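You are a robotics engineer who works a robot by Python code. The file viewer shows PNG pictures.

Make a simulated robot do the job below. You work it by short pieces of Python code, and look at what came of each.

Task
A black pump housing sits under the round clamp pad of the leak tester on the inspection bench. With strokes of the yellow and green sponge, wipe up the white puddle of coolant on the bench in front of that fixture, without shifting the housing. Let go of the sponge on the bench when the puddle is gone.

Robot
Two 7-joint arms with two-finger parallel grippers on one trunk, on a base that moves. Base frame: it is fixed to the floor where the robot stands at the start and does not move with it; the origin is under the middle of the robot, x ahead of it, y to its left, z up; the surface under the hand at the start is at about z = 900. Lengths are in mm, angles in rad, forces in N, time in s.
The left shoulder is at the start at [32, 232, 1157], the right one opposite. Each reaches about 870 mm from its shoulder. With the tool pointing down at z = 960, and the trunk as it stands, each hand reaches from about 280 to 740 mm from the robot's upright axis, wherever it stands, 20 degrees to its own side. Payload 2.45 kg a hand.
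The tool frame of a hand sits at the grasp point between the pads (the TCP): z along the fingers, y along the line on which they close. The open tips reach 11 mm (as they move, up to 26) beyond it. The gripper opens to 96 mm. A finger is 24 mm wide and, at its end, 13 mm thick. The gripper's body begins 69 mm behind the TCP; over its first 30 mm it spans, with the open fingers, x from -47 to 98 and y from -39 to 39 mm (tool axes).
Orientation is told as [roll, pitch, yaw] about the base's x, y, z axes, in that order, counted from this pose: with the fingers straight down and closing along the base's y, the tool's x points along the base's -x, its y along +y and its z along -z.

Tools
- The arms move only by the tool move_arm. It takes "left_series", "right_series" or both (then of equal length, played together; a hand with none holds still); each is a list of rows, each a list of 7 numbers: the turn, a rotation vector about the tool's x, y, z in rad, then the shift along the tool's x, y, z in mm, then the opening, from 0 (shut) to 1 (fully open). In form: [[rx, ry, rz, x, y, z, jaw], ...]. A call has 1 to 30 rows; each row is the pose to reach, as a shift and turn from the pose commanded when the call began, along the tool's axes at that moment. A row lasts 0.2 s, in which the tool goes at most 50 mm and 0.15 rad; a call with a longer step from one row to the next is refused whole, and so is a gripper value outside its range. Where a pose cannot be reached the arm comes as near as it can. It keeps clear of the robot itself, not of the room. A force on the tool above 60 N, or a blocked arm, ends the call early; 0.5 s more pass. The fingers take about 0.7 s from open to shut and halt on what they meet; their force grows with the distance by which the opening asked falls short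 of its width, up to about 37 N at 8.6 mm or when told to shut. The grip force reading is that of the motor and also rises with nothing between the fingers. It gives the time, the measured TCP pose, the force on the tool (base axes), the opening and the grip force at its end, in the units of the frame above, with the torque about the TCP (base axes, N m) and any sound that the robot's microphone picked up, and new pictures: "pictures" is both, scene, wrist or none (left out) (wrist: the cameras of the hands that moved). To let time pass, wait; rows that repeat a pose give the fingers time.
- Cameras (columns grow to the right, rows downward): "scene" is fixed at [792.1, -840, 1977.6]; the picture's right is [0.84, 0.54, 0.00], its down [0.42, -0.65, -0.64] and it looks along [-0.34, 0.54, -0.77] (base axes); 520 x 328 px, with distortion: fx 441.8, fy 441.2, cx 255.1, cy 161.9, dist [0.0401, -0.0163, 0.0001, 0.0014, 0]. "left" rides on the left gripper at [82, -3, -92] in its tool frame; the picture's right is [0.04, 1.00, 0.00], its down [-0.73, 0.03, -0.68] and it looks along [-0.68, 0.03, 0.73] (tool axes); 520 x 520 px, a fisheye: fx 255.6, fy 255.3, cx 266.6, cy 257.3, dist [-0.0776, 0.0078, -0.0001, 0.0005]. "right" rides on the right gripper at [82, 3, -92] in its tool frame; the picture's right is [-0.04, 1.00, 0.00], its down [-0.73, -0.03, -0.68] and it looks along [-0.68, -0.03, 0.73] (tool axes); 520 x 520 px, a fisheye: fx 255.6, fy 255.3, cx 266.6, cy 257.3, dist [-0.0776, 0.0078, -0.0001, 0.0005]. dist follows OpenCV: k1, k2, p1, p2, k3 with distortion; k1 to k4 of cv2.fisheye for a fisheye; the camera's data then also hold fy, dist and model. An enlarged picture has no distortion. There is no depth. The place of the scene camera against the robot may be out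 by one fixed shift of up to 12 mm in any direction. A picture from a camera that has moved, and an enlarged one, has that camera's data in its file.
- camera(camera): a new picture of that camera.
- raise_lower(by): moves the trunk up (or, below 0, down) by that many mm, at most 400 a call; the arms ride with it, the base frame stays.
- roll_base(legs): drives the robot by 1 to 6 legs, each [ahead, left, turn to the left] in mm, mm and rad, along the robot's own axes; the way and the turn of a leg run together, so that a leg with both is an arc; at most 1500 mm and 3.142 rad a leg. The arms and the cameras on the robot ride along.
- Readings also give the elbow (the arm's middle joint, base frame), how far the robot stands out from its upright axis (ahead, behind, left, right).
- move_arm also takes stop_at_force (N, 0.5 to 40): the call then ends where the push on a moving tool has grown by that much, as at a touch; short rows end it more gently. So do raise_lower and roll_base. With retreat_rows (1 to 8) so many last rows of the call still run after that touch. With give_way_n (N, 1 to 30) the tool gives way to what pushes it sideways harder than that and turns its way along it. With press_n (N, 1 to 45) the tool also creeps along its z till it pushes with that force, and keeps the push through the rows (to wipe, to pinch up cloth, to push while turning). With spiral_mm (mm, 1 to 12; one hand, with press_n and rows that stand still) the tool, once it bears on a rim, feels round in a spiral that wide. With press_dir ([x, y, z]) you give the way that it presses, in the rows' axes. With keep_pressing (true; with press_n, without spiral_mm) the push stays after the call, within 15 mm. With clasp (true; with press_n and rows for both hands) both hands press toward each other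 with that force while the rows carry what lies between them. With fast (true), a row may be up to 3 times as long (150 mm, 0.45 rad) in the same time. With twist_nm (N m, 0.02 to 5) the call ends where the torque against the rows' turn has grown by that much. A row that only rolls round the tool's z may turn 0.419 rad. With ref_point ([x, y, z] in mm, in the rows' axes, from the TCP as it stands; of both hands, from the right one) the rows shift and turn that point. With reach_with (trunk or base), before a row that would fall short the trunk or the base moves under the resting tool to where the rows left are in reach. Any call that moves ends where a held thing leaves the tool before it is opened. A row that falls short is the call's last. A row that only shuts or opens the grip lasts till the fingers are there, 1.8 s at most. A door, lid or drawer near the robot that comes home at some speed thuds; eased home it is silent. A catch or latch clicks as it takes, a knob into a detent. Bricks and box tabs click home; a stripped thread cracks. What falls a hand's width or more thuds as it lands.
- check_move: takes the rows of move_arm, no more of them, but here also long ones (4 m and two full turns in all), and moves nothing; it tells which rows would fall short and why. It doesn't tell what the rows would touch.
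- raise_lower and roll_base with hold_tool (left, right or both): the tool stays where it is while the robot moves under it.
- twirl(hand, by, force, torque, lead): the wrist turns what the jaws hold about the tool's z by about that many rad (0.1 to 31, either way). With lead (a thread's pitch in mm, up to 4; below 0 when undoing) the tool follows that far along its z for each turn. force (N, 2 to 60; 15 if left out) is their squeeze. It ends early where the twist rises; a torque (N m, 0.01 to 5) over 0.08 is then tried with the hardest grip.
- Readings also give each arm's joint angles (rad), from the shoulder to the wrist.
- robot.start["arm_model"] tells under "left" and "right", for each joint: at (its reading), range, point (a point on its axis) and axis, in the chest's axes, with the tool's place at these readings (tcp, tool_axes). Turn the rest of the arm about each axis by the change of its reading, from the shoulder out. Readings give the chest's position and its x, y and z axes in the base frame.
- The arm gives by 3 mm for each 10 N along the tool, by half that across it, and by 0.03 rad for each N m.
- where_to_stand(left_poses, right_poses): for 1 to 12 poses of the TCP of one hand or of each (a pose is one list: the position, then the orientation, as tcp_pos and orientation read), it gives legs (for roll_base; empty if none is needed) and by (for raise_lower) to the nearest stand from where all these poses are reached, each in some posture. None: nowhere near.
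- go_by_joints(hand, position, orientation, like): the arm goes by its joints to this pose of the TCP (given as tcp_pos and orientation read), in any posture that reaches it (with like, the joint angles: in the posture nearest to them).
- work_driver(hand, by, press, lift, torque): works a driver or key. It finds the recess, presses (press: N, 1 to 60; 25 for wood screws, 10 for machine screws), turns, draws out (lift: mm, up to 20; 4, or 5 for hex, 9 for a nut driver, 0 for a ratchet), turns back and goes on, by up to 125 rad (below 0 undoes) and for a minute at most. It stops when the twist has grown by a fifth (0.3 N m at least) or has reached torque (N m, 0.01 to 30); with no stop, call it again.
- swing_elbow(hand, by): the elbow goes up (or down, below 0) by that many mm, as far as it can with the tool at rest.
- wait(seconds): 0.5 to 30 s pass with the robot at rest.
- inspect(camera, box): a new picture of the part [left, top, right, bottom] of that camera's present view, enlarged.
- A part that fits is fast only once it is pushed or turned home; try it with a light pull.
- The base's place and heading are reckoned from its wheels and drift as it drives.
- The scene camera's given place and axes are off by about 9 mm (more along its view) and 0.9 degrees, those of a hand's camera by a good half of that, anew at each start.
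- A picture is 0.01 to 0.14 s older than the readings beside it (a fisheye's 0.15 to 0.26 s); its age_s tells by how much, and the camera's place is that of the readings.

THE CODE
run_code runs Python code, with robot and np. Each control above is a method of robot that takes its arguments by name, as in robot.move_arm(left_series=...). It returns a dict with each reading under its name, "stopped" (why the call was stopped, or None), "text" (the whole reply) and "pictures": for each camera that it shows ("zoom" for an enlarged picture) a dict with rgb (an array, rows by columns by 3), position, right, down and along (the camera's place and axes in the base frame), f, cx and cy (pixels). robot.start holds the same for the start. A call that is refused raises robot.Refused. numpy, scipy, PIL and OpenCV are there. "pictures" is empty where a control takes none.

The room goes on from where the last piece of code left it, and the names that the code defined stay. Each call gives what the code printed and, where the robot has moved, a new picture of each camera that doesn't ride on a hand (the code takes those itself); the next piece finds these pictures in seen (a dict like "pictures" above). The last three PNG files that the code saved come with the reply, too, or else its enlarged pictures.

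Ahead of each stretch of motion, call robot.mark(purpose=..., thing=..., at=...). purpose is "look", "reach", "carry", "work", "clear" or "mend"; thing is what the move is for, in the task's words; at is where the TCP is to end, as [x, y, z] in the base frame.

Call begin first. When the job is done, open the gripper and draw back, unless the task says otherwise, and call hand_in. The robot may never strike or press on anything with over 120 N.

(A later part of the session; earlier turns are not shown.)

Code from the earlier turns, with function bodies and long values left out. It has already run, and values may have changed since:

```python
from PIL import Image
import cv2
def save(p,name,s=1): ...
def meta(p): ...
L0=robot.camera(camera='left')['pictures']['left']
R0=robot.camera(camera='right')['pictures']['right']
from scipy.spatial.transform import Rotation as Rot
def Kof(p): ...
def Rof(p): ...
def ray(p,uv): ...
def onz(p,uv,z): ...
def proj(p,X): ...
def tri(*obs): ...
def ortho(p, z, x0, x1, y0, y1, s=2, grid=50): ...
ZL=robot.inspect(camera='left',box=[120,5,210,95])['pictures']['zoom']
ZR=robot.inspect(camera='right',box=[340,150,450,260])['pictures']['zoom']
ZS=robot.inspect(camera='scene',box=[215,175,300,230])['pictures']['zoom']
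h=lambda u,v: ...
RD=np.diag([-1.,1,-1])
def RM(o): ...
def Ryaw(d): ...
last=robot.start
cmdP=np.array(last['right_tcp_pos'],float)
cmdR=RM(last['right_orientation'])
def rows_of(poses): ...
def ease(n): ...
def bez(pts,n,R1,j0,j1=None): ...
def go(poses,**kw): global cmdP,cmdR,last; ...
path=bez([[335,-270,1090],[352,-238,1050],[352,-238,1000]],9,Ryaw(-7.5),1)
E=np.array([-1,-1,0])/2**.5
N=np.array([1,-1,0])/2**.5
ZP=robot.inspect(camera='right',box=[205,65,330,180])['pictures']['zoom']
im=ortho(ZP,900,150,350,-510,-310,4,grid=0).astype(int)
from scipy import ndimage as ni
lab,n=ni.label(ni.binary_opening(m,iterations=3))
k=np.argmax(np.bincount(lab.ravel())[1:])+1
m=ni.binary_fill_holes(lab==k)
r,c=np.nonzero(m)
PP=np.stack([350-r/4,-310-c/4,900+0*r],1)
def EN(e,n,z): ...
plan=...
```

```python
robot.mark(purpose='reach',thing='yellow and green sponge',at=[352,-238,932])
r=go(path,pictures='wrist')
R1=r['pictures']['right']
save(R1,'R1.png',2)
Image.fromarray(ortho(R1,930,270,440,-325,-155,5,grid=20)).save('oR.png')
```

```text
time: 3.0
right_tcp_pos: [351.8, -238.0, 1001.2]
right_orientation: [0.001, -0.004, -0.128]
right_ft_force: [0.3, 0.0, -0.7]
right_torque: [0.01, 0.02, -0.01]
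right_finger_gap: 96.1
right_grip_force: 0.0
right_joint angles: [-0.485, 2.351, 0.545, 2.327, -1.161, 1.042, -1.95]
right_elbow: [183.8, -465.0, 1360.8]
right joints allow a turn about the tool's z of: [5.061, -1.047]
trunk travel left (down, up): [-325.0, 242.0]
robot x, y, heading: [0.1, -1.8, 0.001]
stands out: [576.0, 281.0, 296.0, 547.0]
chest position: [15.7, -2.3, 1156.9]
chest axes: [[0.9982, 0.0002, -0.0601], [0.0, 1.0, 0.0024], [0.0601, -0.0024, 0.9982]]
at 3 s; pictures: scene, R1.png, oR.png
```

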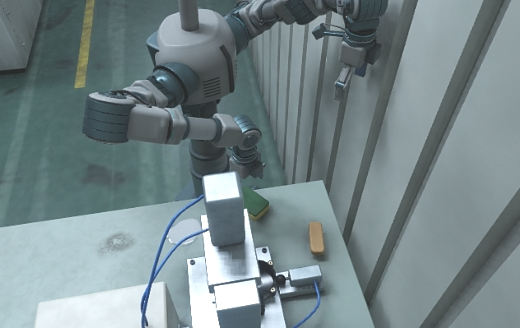

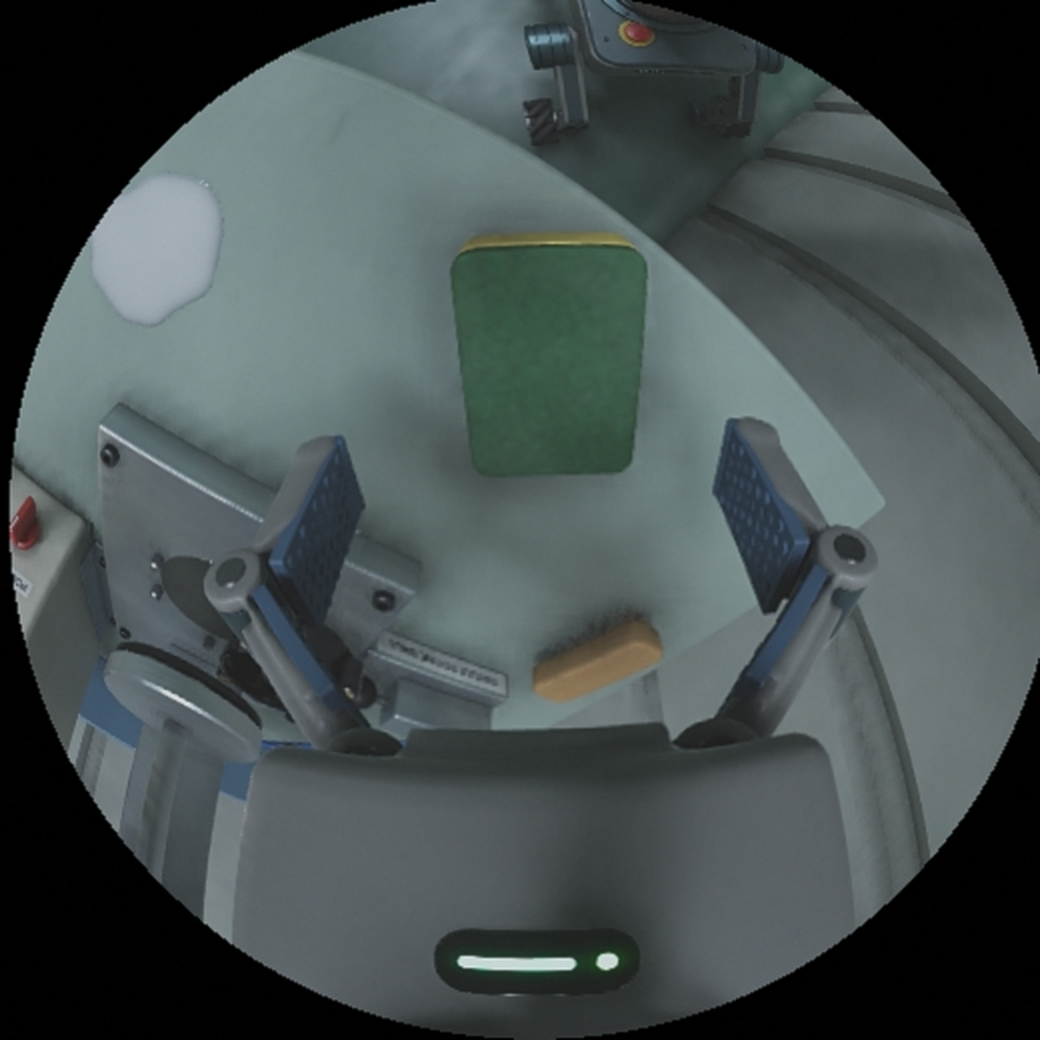

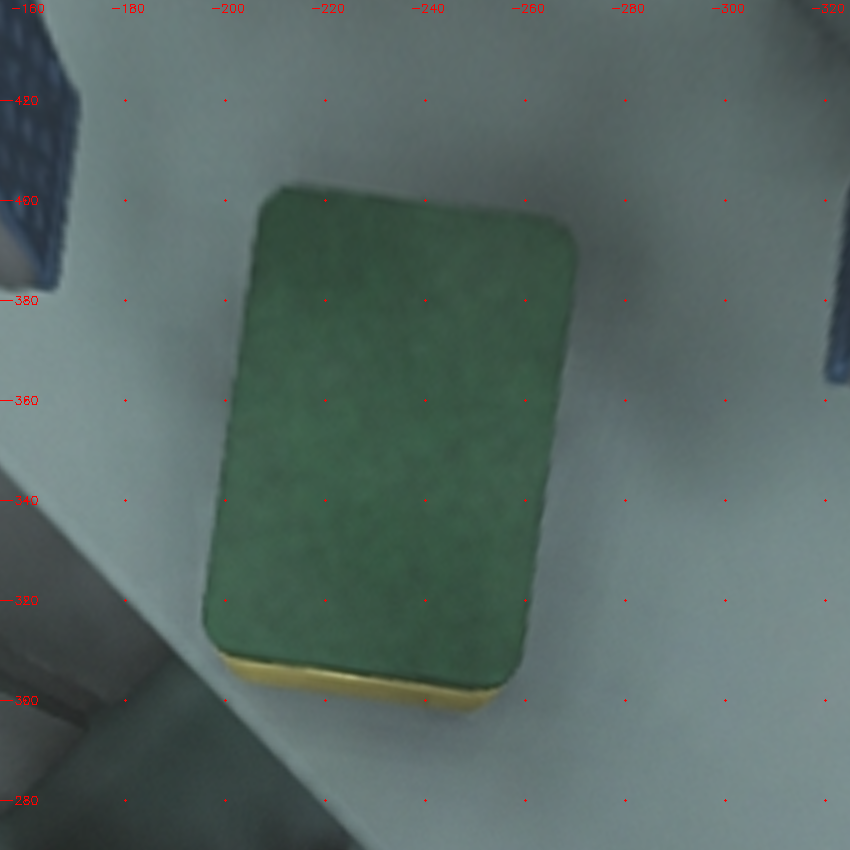

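```python
print('top corner',tri((R1,h(448,247)),(ZR,h(335,422))), tri((R1,h(649,243)),(ZR,h(636,454))))
print('bench corner',tri((R1,h(886,503)),(ZR,h(876,935))))
print('bolt2',tri((R1,h(109,455)),(R0,h(424,402))))
G=np.array([352.5,-234,931.])
robot.mark(purpose='reach',thing='yellow and green sponge',at=G.tolist())
p=bez([[352.5,-234,975],G],5,Ryaw(-7.7),1,0.92)
p+=[(G,Ryaw(-7.7),0.61)]*2
r=go(p,pictures='wrist')
R2=r['pictures']['right']
save(R2,'R2.png',2)
```

```text
top corner (array([ 300.9, -258.7,  926.6]), [0.37782536652401116, 0.37782536652401766]) (array([ 311.2, -192.5,  922.8]), [1.0108479497889782, 1.0108479497890372])
bench corner (array([482.9, -26. , 892.6]), [1.2267851853420022, 1.2267851853418792])
bolt2 (array([ 336.4, -477.7,  927.4]), [0.9678824524134418, 0.9678824524136062])
time: 5.3
right_tcp_pos: [352.4, -233.0, 932.8]
right_orientation: [0.002, 0.003, -0.139]
right_ft_force: [0.1, -0.1, 2.1]
right_mean force: [-0.52, -0.28, 2.2]
right_torque: [-0.03, 0.05, 0.01]
right_finger_gap: 58.2
right_grip_force: 4.2
right_joint angles: [-0.696, 2.374, 0.541, 2.328, -1.374, 0.932, -1.806]
right_elbow: [225.5, -459.4, 1327.4]
right joints allow a turn about the tool's z of: [4.887, -1.222]
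trunk travel left (down, up): [-325.0, 242.0]
robot x, y, heading: [0.1, -1.8, 0.001]
stands out: [576.0, 281.0, 297.0, 541.0]
chest position: [15.8, -2.2, 1156.4]
chest axes: [[0.9982, 0.0001, -0.0605], [0.0, 1.0, 0.0022], [0.0605, -0.0022, 0.9982]]
at 5 s; pictures: scene, R2.png
```

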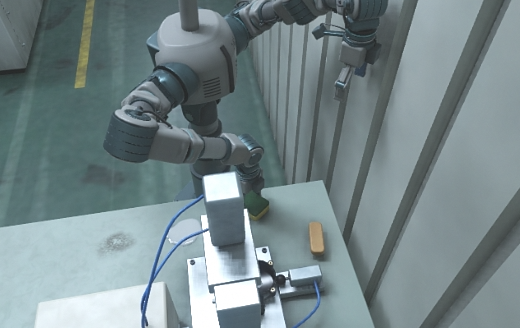

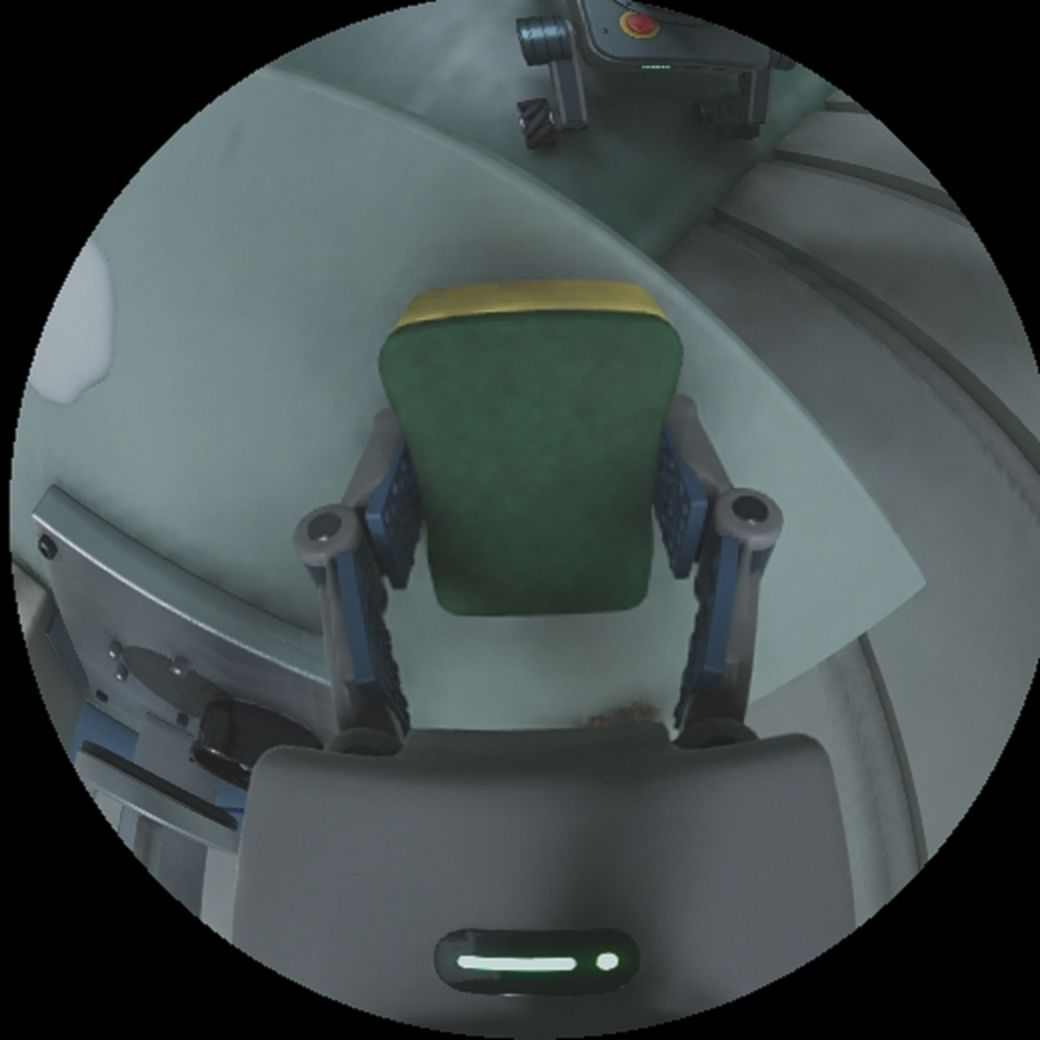

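```python
J=0.48
r=go([(G,Ryaw(-7.7),J)],pictures='wrist')
R3=r['pictures']['right']
save(R3,'R3.png',2)
Z=robot.inspect(camera='scene',box=[225,170,295,230])['pictures']['zoom']; save(Z,'ZS.png',2)
```

```text
time: 6.1
right_tcp_pos: [352.2, -232.8, 933.1]
right_orientation: [-0.003, -0.002, -0.139]
right_ft_force: [-0.1, 0.0, 3.7]
right_mean force: [-0.11, -0.13, 2.92]
right_torque: [0.0, 0.0, 0.06]
right_finger_gap: 47.4
right_grip_force: 6.9
right_joint angles: [-0.696, 2.377, 0.541, 2.332, -1.379, 0.932, -1.801]
right_elbow: [227.3, -459.3, 1328.4]
right joints allow a turn about the tool's z of: [4.887, -1.222]
trunk travel left (down, up): [-325.0, 242.0]
robot x, y, heading: [0.1, -1.8, 0.001]
stands out: [576.0, 281.0, 297.0, 540.0]
chest position: [15.7, -2.2, 1156.4]
chest axes: [[0.9982, 0.0001, -0.0604], [0.0, 1.0, 0.0022], [0.0604, -0.0022, 0.9982]]
at 6 s; pictures: scene, R3.png, ZS.png
```

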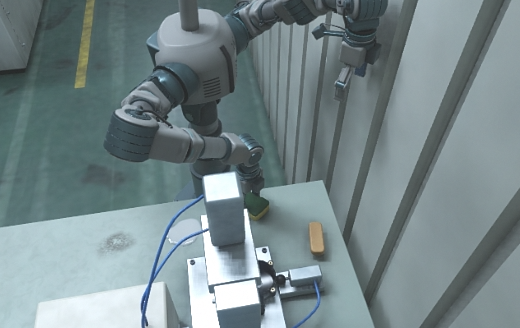

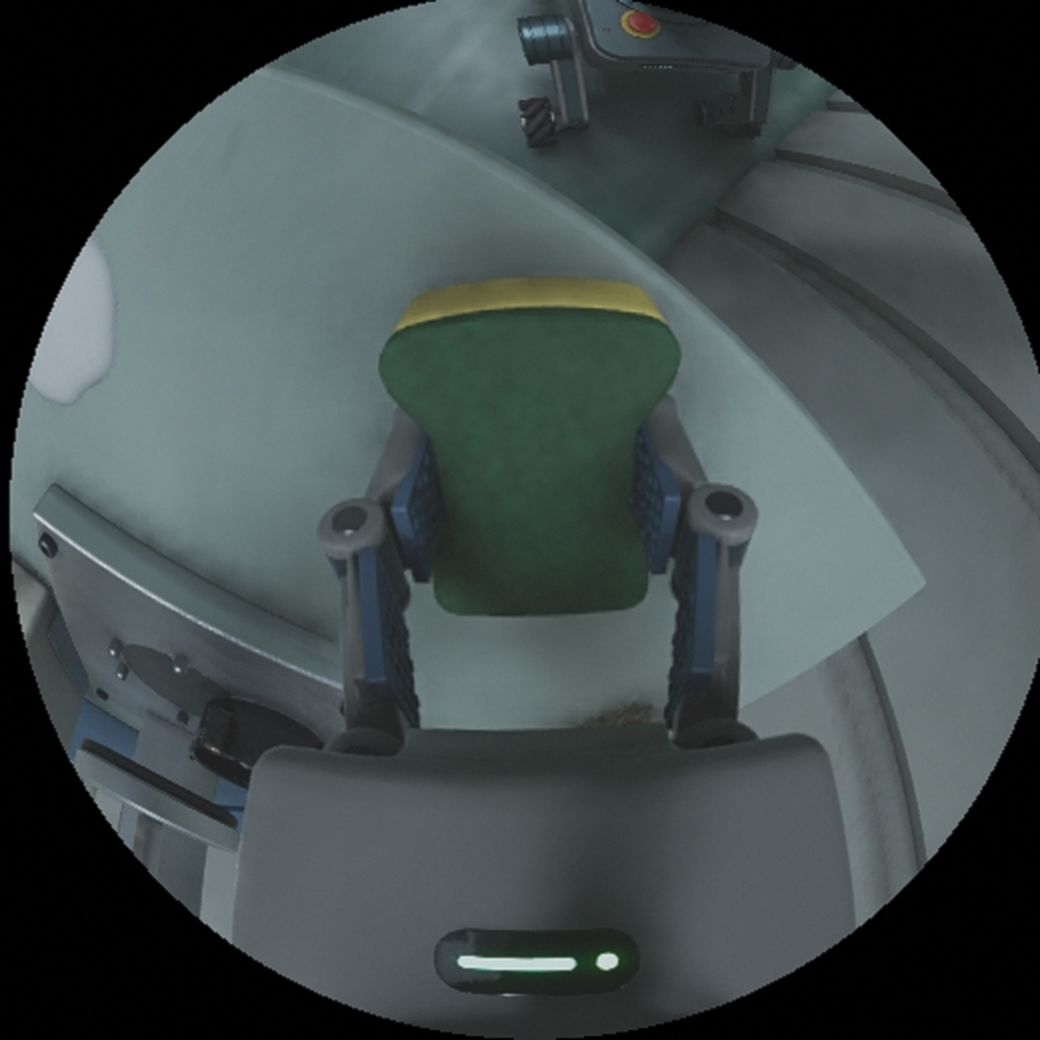

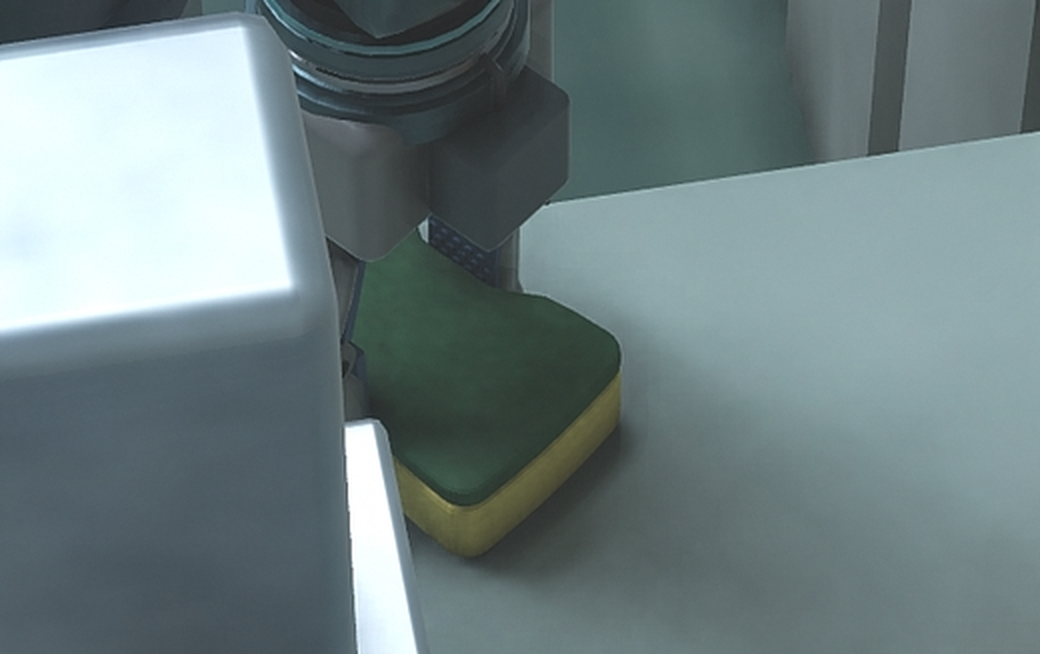

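```python
A=EN(15,462,933)
p=bez([G+[0,0,45],A+[0,0,50],A],10,Ryaw(-45),J)
print(robot.check_move(right_series=rows_of(p))['text'])
robot.mark(purpose='carry',thing='yellow and green sponge',at=A.tolist())
r=go(p,pictures='wrist')
R4=r['pictures']['right']
save(R4,'R4.png',2)
def orthoEN(p,z=900,e0=-60,e1=320,n0=340,n1=620,s=2.7):
    es=np.arange(e0,e1,1/s); ns=np.arange(n1,n0,-1/s)
    Nn,Ee=np.meshgrid(ns,es,indexing='ij')
    X=Ee.ravel()[:,None]*E+Nn.ravel()[:,None]*N+[0,0,z]
    uv=proj(p,X).reshape(*Nn.shape,2).astype(np.float32)
    im=cv2.remap(p['rgb'],uv[...,0],uv[...,1],cv2.INTER_CUBIC).copy()
    for n in np.arange(np.ceil(n0/50)*50,n1,50):
        rr=int((n1-n)*s); cv2.putText(im,str(int(n)),(2,rr+4),0,0.4,(255,0,0),1)
        for e in np.arange(np.ceil(e0/50)*50,e1,50): cv2.circle(im,(int((e-e0)*s),rr),1,(255,0,0),-1)
    for e in np.arange(np.ceil(e0/50)*50,e1,50): cv2.putText(im,str(int(e)),(int((e-e0)*s)-10,12),0,0.4,(255,0,0),1)
    return im
Image.fromarray(orthoEN(R4)).save('oR.png')
```

```text
every row is in reach
time: 8.5
right_tcp_pos: [314.9, -335.3, 936.3]
right_orientation: [0.003, -0.007, -0.786]
right_ft_force: [-0.6, -0.3, 1.9]
right_torque: [0.0, 0.05, -0.02]
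right_finger_gap: 47.4
right_grip_force: 5.8
right_joint angles: [-0.318, 2.009, 0.154, 2.407, -1.48, 1.103, -1.422]
right_elbow: [114.5, -541.5, 1284.9]
right joints allow a turn about the tool's z of: [4.538, -1.571]
trunk travel left (down, up): [-325.0, 242.0]
robot x, y, heading: [0.1, -1.8, 0.001]
stands out: [576.0, 281.0, 296.0, 626.0]
chest position: [15.4, -2.8, 1156.4]
chest axes: [[0.9982, 0.0001, -0.0601], [0.0001, 1.0, 0.0028], [0.0601, -0.0028, 0.9982]]
at 8 s; pictures: scene, R4.png, oR.png
```

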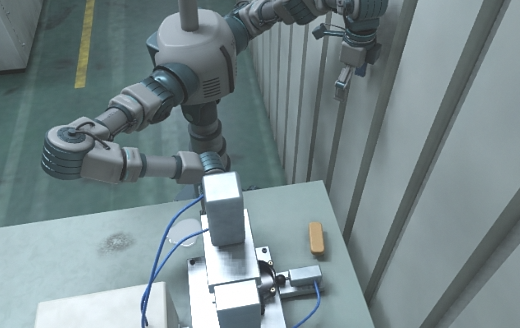

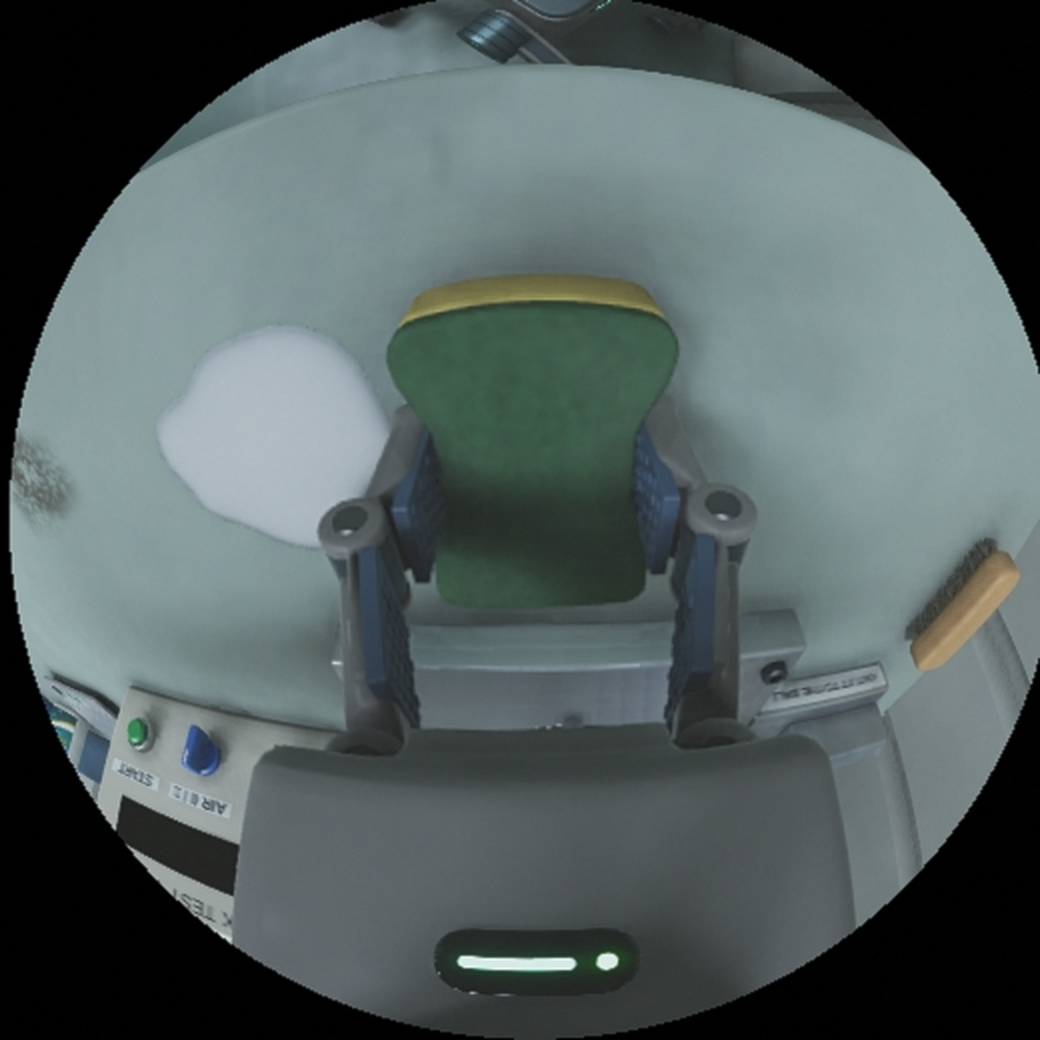

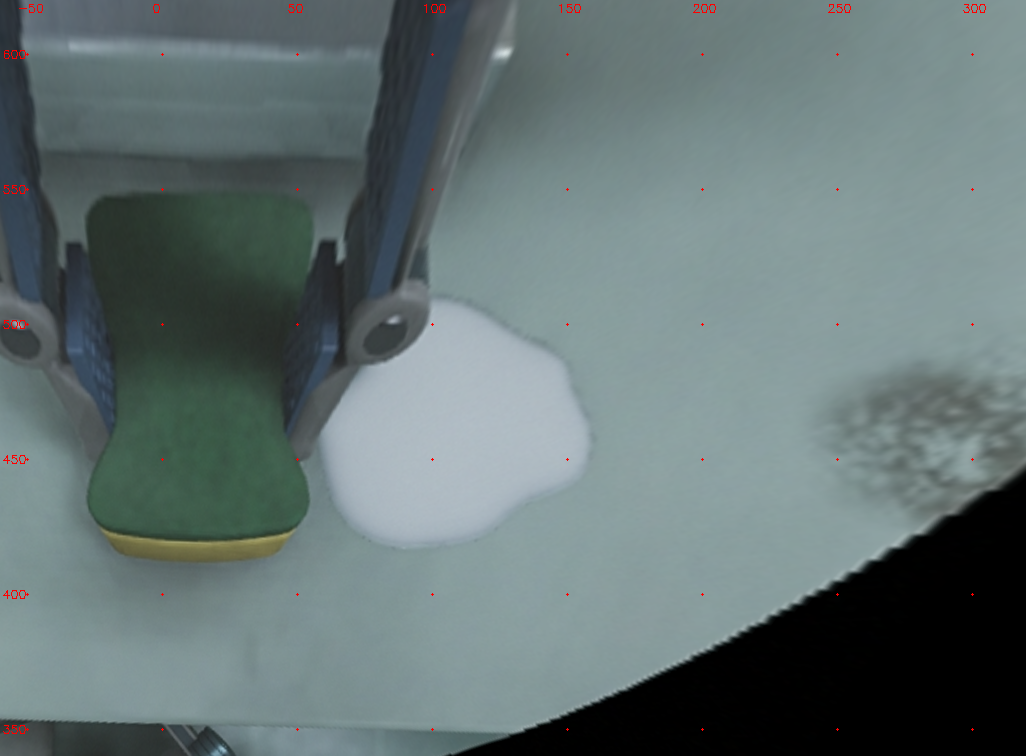

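```python
def stroke(pts,n,z=None):
    # trapezoid speed along a polyline of (E,N) points
    z=cmdP[2] if z is None else z
    P=np.array([[cmdP@E,cmdP@N]]+list(pts),float)
    s=np.r_[0,np.cumsum(np.linalg.norm(np.diff(P,axis=0),axis=1))]
    v=np.minimum(1,np.minimum(np.arange(1,n+1),np.arange(n,0,-1))/2.5); u=np.cumsum(v)/v.sum()*s[-1]
    return [(EN(np.interp(a,s,P[:,0]),np.interp(a,s,P[:,1]),z),Ryaw(-45),J) for a in u]
p=stroke([(50,464),(200,464)],18)
print(robot.check_move(right_series=rows_of(p))['text'])
robot.mark(purpose='work',thing='white puddle of coolant',at=p[-1][0].tolist())
r=go(p,press_n=5,pictures='wrist')
R5=r['pictures']['right']
save(R5,'R5.png',2)
Image.fromarray(orthoEN(R5)).save('oR.png')
print(cmdP@E,cmdP@N)
```

```text
every row is in reach
time: 12.4
right_tcp_pos: [185.7, -465.8, 931.2]
right_orientation: [0.007, -0.003, -0.785]
right_ft_force: [2.1, 3.1, 5.0]
right_torque: [0.08, -0.06, 0.0]
right_finger_gap: 47.4
right_grip_force: 6.5
right_joint angles: [0.501, 2.33, -1.035, 2.47, -1.41, 0.787, -2.07]
right_elbow: [-47.6, -498.9, 1362.2]
right joints allow a turn about the tool's z of: [5.236, -0.873]
trunk travel left (down, up): [-325.0, 242.0]
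robot x, y, heading: [0.1, -1.8, 0.001]
stands out: [576.0, 281.0, 297.0, 577.0]
chest position: [15.7, -2.3, 1156.3]
chest axes: [[0.9982, 0.0002, -0.0594], [0.0, 1.0, 0.0022], [0.0594, -0.0022, 0.9982]]
198.06060941035196 460.6800679430357
at 12 s; pictures: scene, R5.png, oR.png
```

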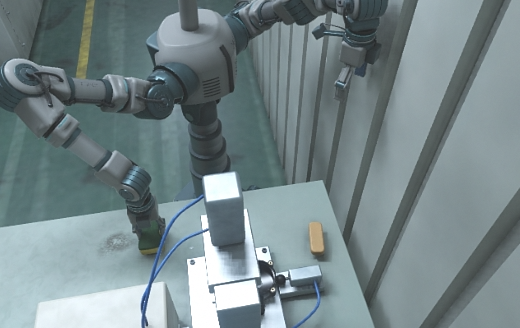

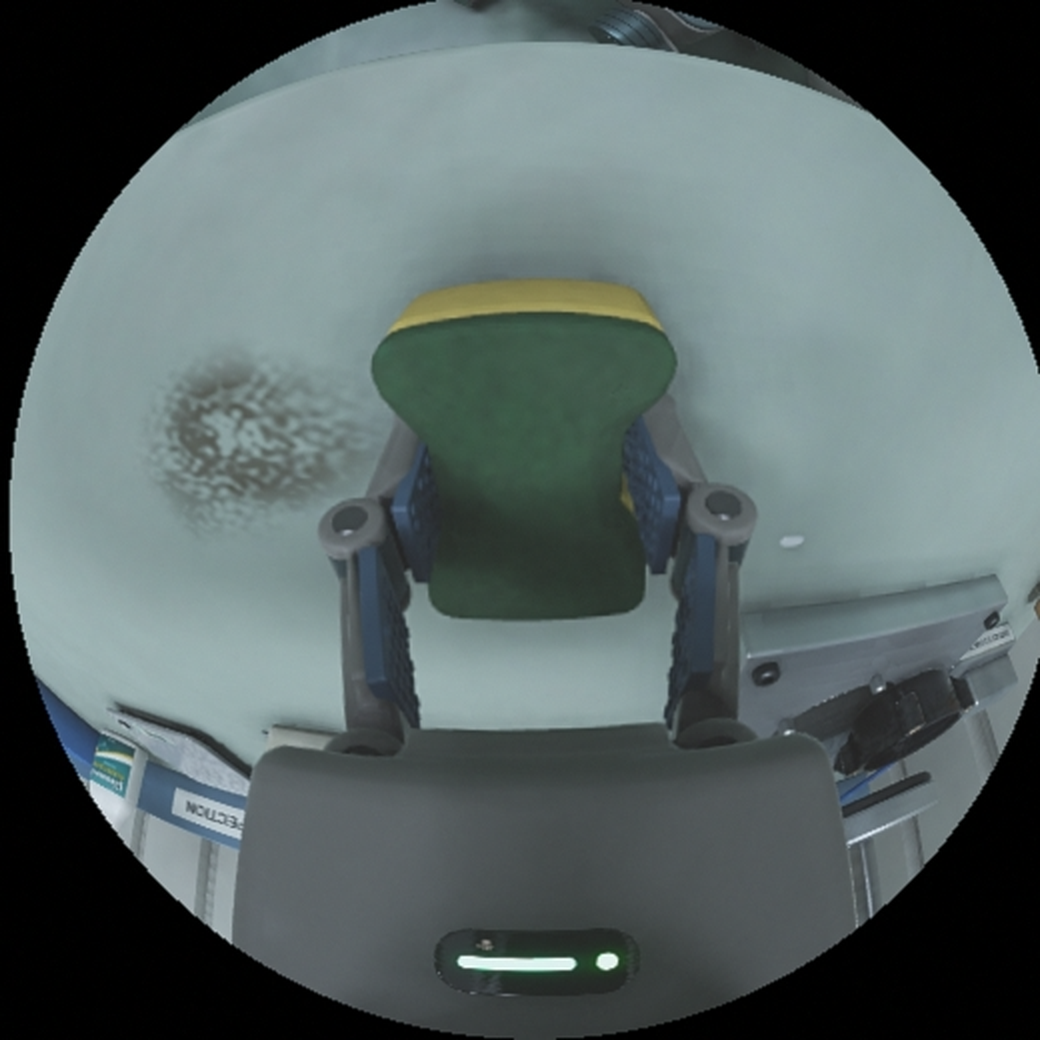

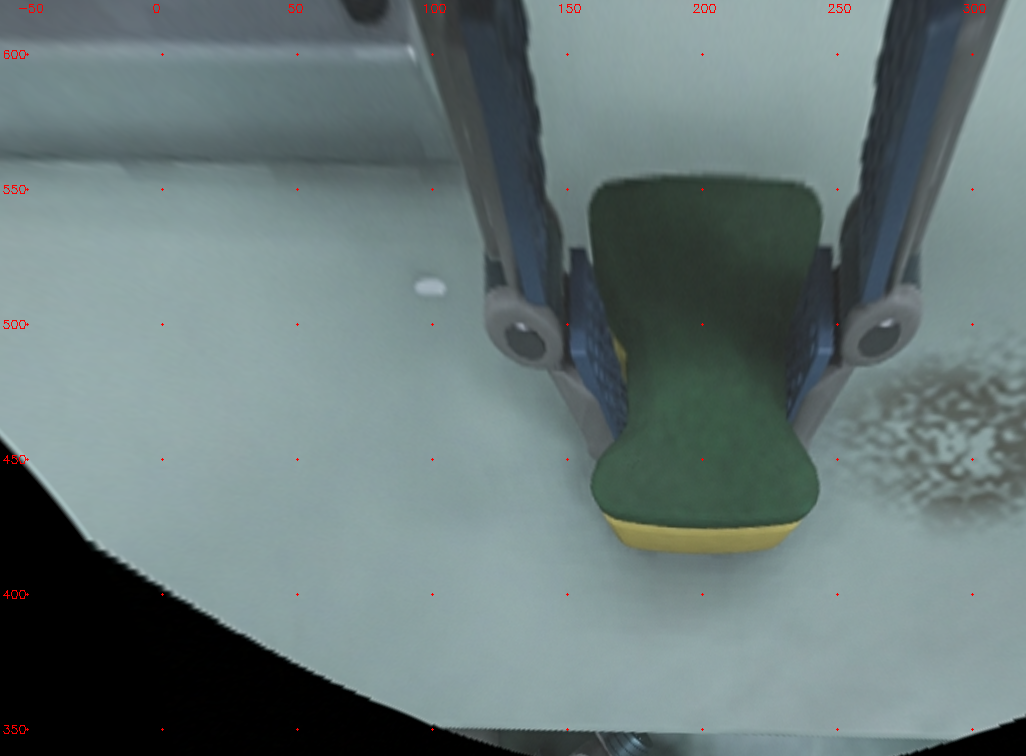

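```python
Z1=robot.inspect(camera='right',box=[335,150,475,300])['pictures']['zoom']; save(Z1,'Z1.png',2)
Z2=robot.inspect(camera='scene',box=[125,195,225,270])['pictures']['zoom']; save(Z2,'Z2.png',2)
```

```text
at 12 s; pictures: Z1.png, Z2.png
```

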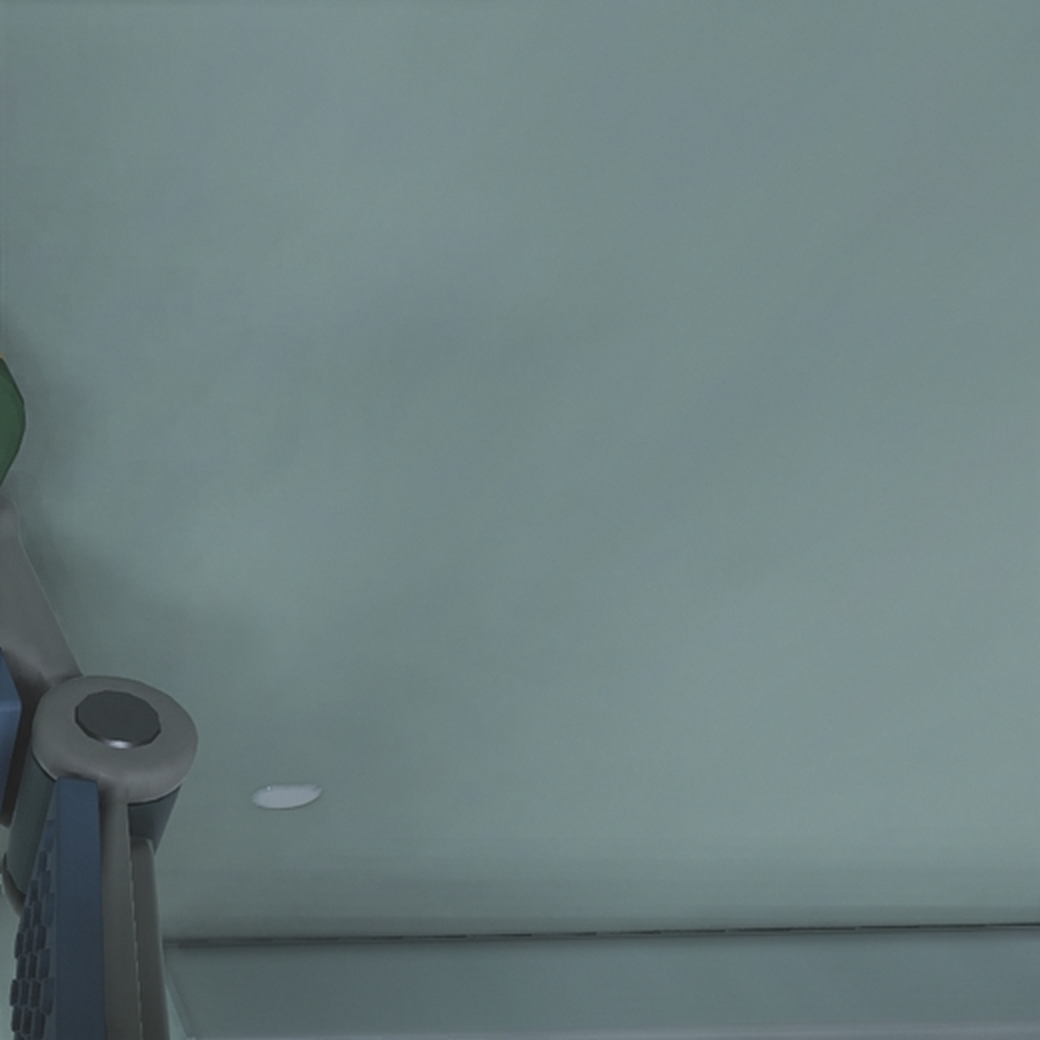

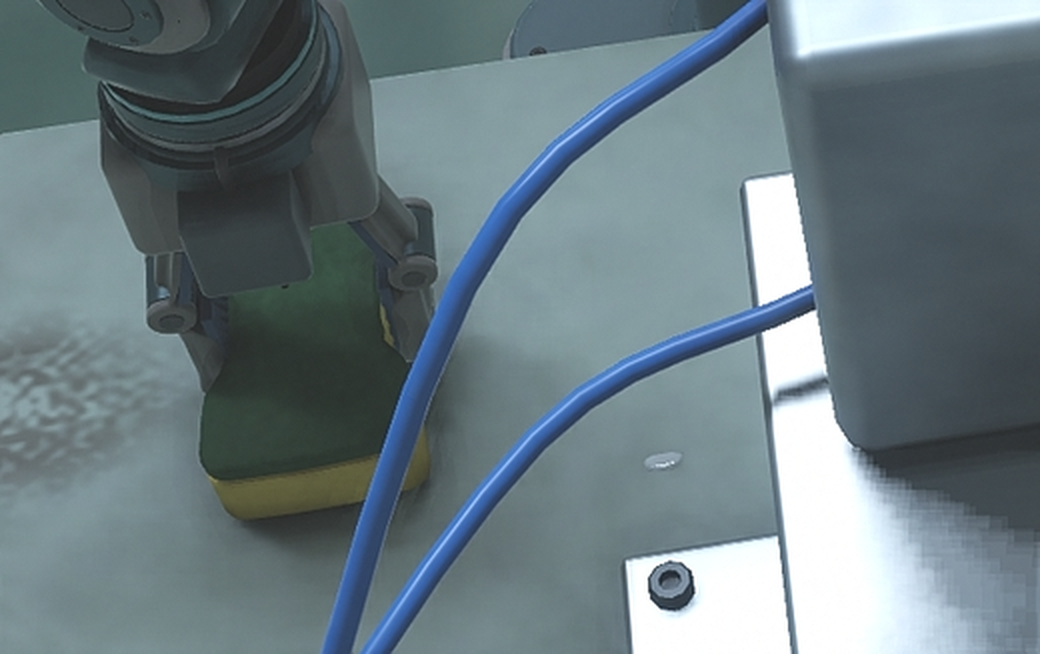

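```python
p=stroke([(175,475),(150,483),(125,485),(20,485)],17)
print(robot.check_move(right_series=rows_of(p))['text'])
robot.mark(purpose='work',thing='white puddle of coolant',at=p[-1][0].tolist())
r=go(p,press_n=5,pictures='wrist')
R6=r['pictures']['right']
save(R6,'R6.png',2)
Image.fromarray(orthoEN(R6)).save('oR.png')
print(cmdP@E,cmdP@N)
Z2=robot.inspect(camera='scene',box=[125,195,225,270])['pictures']['zoom']; save(Z2,'Z2.png',2)
```

```text
every row is in reach
time: 16.2
right_tcp_pos: [328.2, -359.0, 931.4]
right_orientation: [-0.007, -0.002, -0.783]
right_ft_force: [-1.8, -2.5, 5.2]
right_torque: [-0.06, 0.07, -0.01]
right_finger_gap: 47.4
right_grip_force: 6.0
right_joint angles: [-0.34, 1.901, 0.194, 2.328, -1.501, 1.211, -1.515]
right_elbow: [106.5, -554.9, 1251.9]
right joints allow a turn about the tool's z of: [4.538, -1.396]
trunk travel left (down, up): [-325.0, 242.0]
robot x, y, heading: [0.1, -1.8, 0.001]
stands out: [576.0, 281.0, 296.0, 639.0]
chest position: [16.1, -3.5, 1156.6]
chest axes: [[0.9982, 0.0001, -0.0598], [0.0001, 1.0, 0.003], [0.0598, -0.003, 0.9982]]
21.778888860545667 485.92378003139544
at 16 s; pictures: scene, R6.png, oR.png, Z2.png
```

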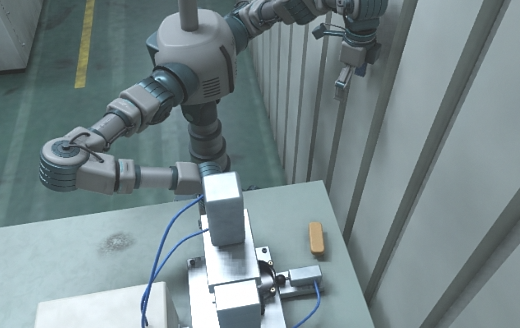

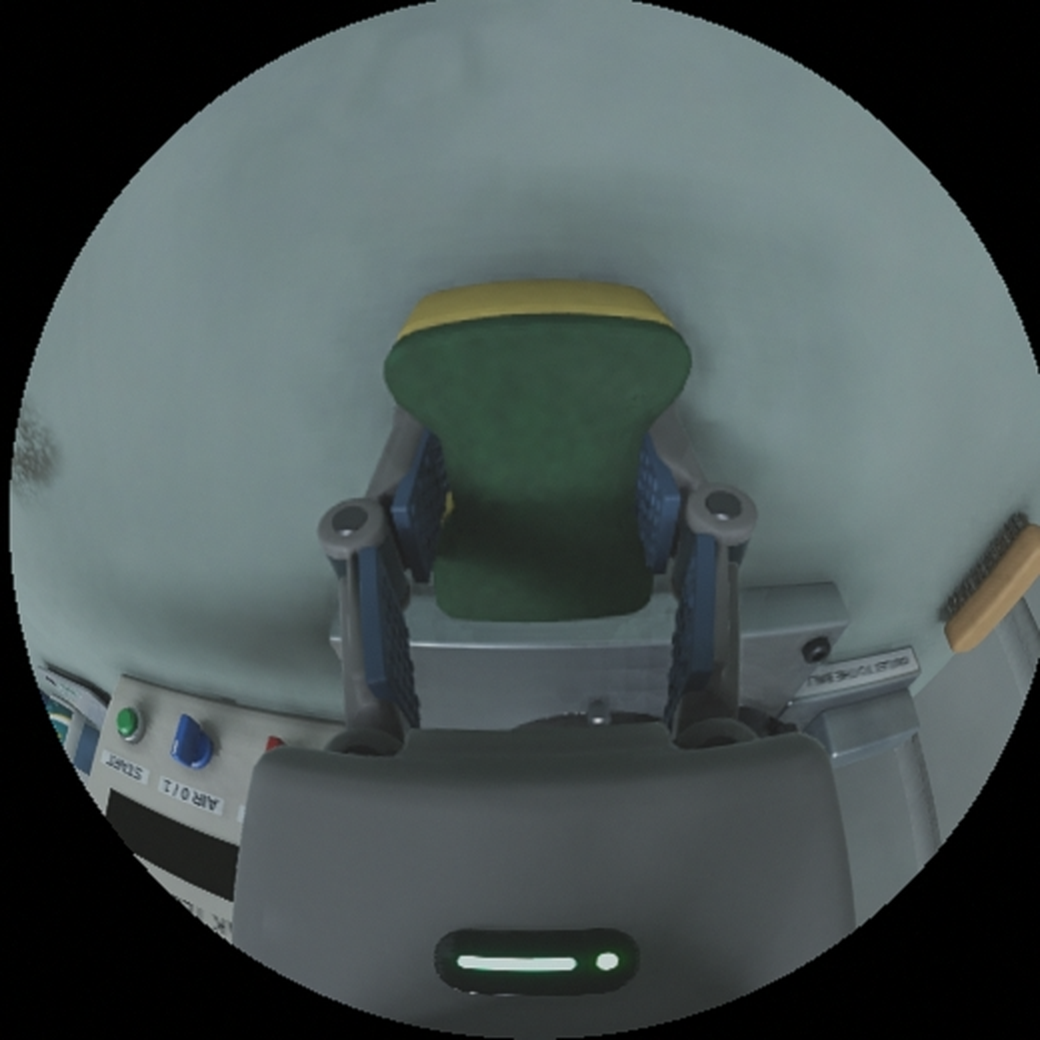

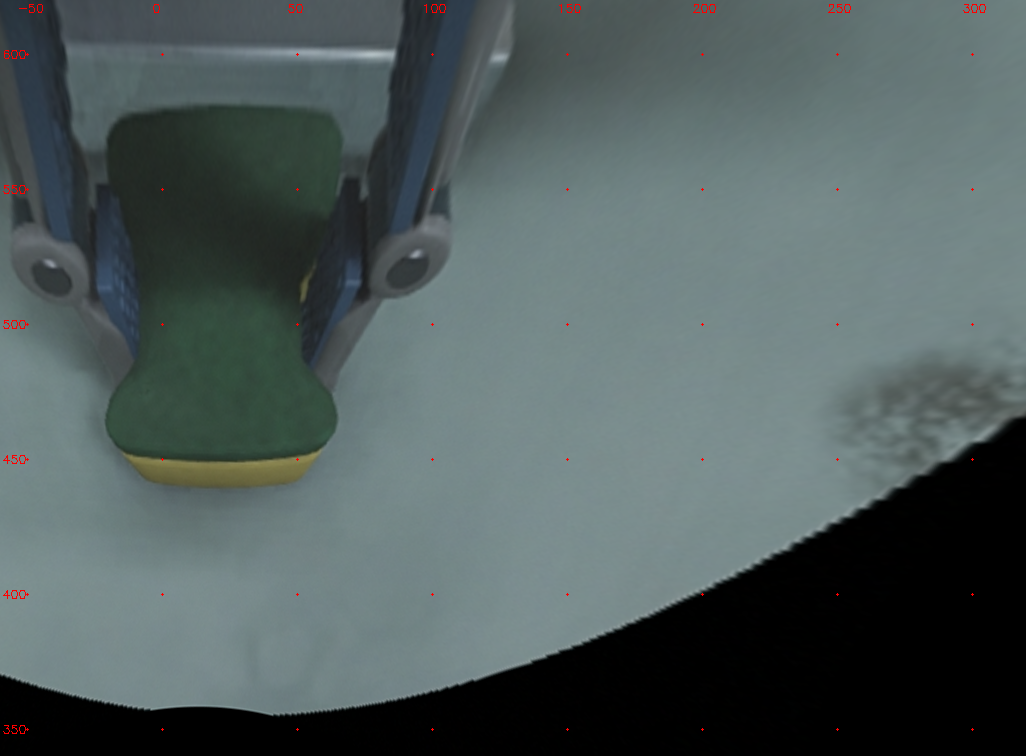

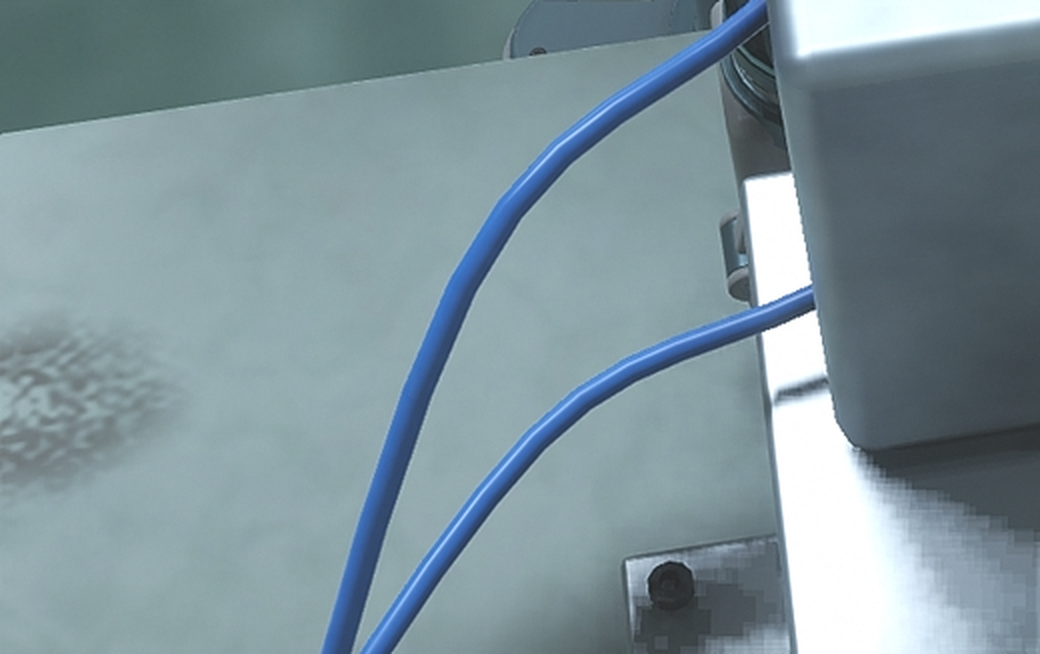

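```python
B=np.array([361,-243,934.5])
p=bez([cmdP+[0,0,50],B+[0,0,50],B],10,Ryaw(-12),J)
print(robot.check_move(right_series=rows_of(p))['text'])
robot.mark(purpose='carry',thing='yellow and green sponge',at=B.tolist())
r=go(p,pictures='wrist')
R7=r['pictures']['right']
save(R7,'R7.png',2)
Z1=robot.inspect(camera='right',box=[30,110,190,270])['pictures']['zoom']; save(Z1,'Z1.png',2)
Image.fromarray(orthoEN(Z1)).save('oR.png')
```

```text
every row is in reach
time: 18.5
right_tcp_pos: [359.2, -242.3, 933.7]
right_orientation: [-0.001, -0.002, -0.208]
right_ft_force: [-0.3, -0.1, 3.1]
right_torque: [-0.04, 0.0, 0.01]
right_finger_gap: 47.4
right_grip_force: 6.1
right_joint angles: [-0.709, 2.327, 0.557, 2.306, -1.382, 0.974, -1.773]
right_elbow: [221.4, -469.4, 1317.3]
right joints allow a turn about the tool's z of: [4.887, -1.222]
trunk travel left (down, up): [-325.0, 242.0]
robot x, y, heading: [0.1, -1.8, 0.001]
stands out: [576.0, 281.0, 297.0, 552.0]
chest position: [17.4, -2.2, 1157.4]
chest axes: [[0.9982, 0.0001, -0.0604], [0.0, 1.0, 0.0022], [0.0604, -0.0022, 0.9982]]
at 19 s; pictures: scene, R7.png, Z1.png, oR.png
```

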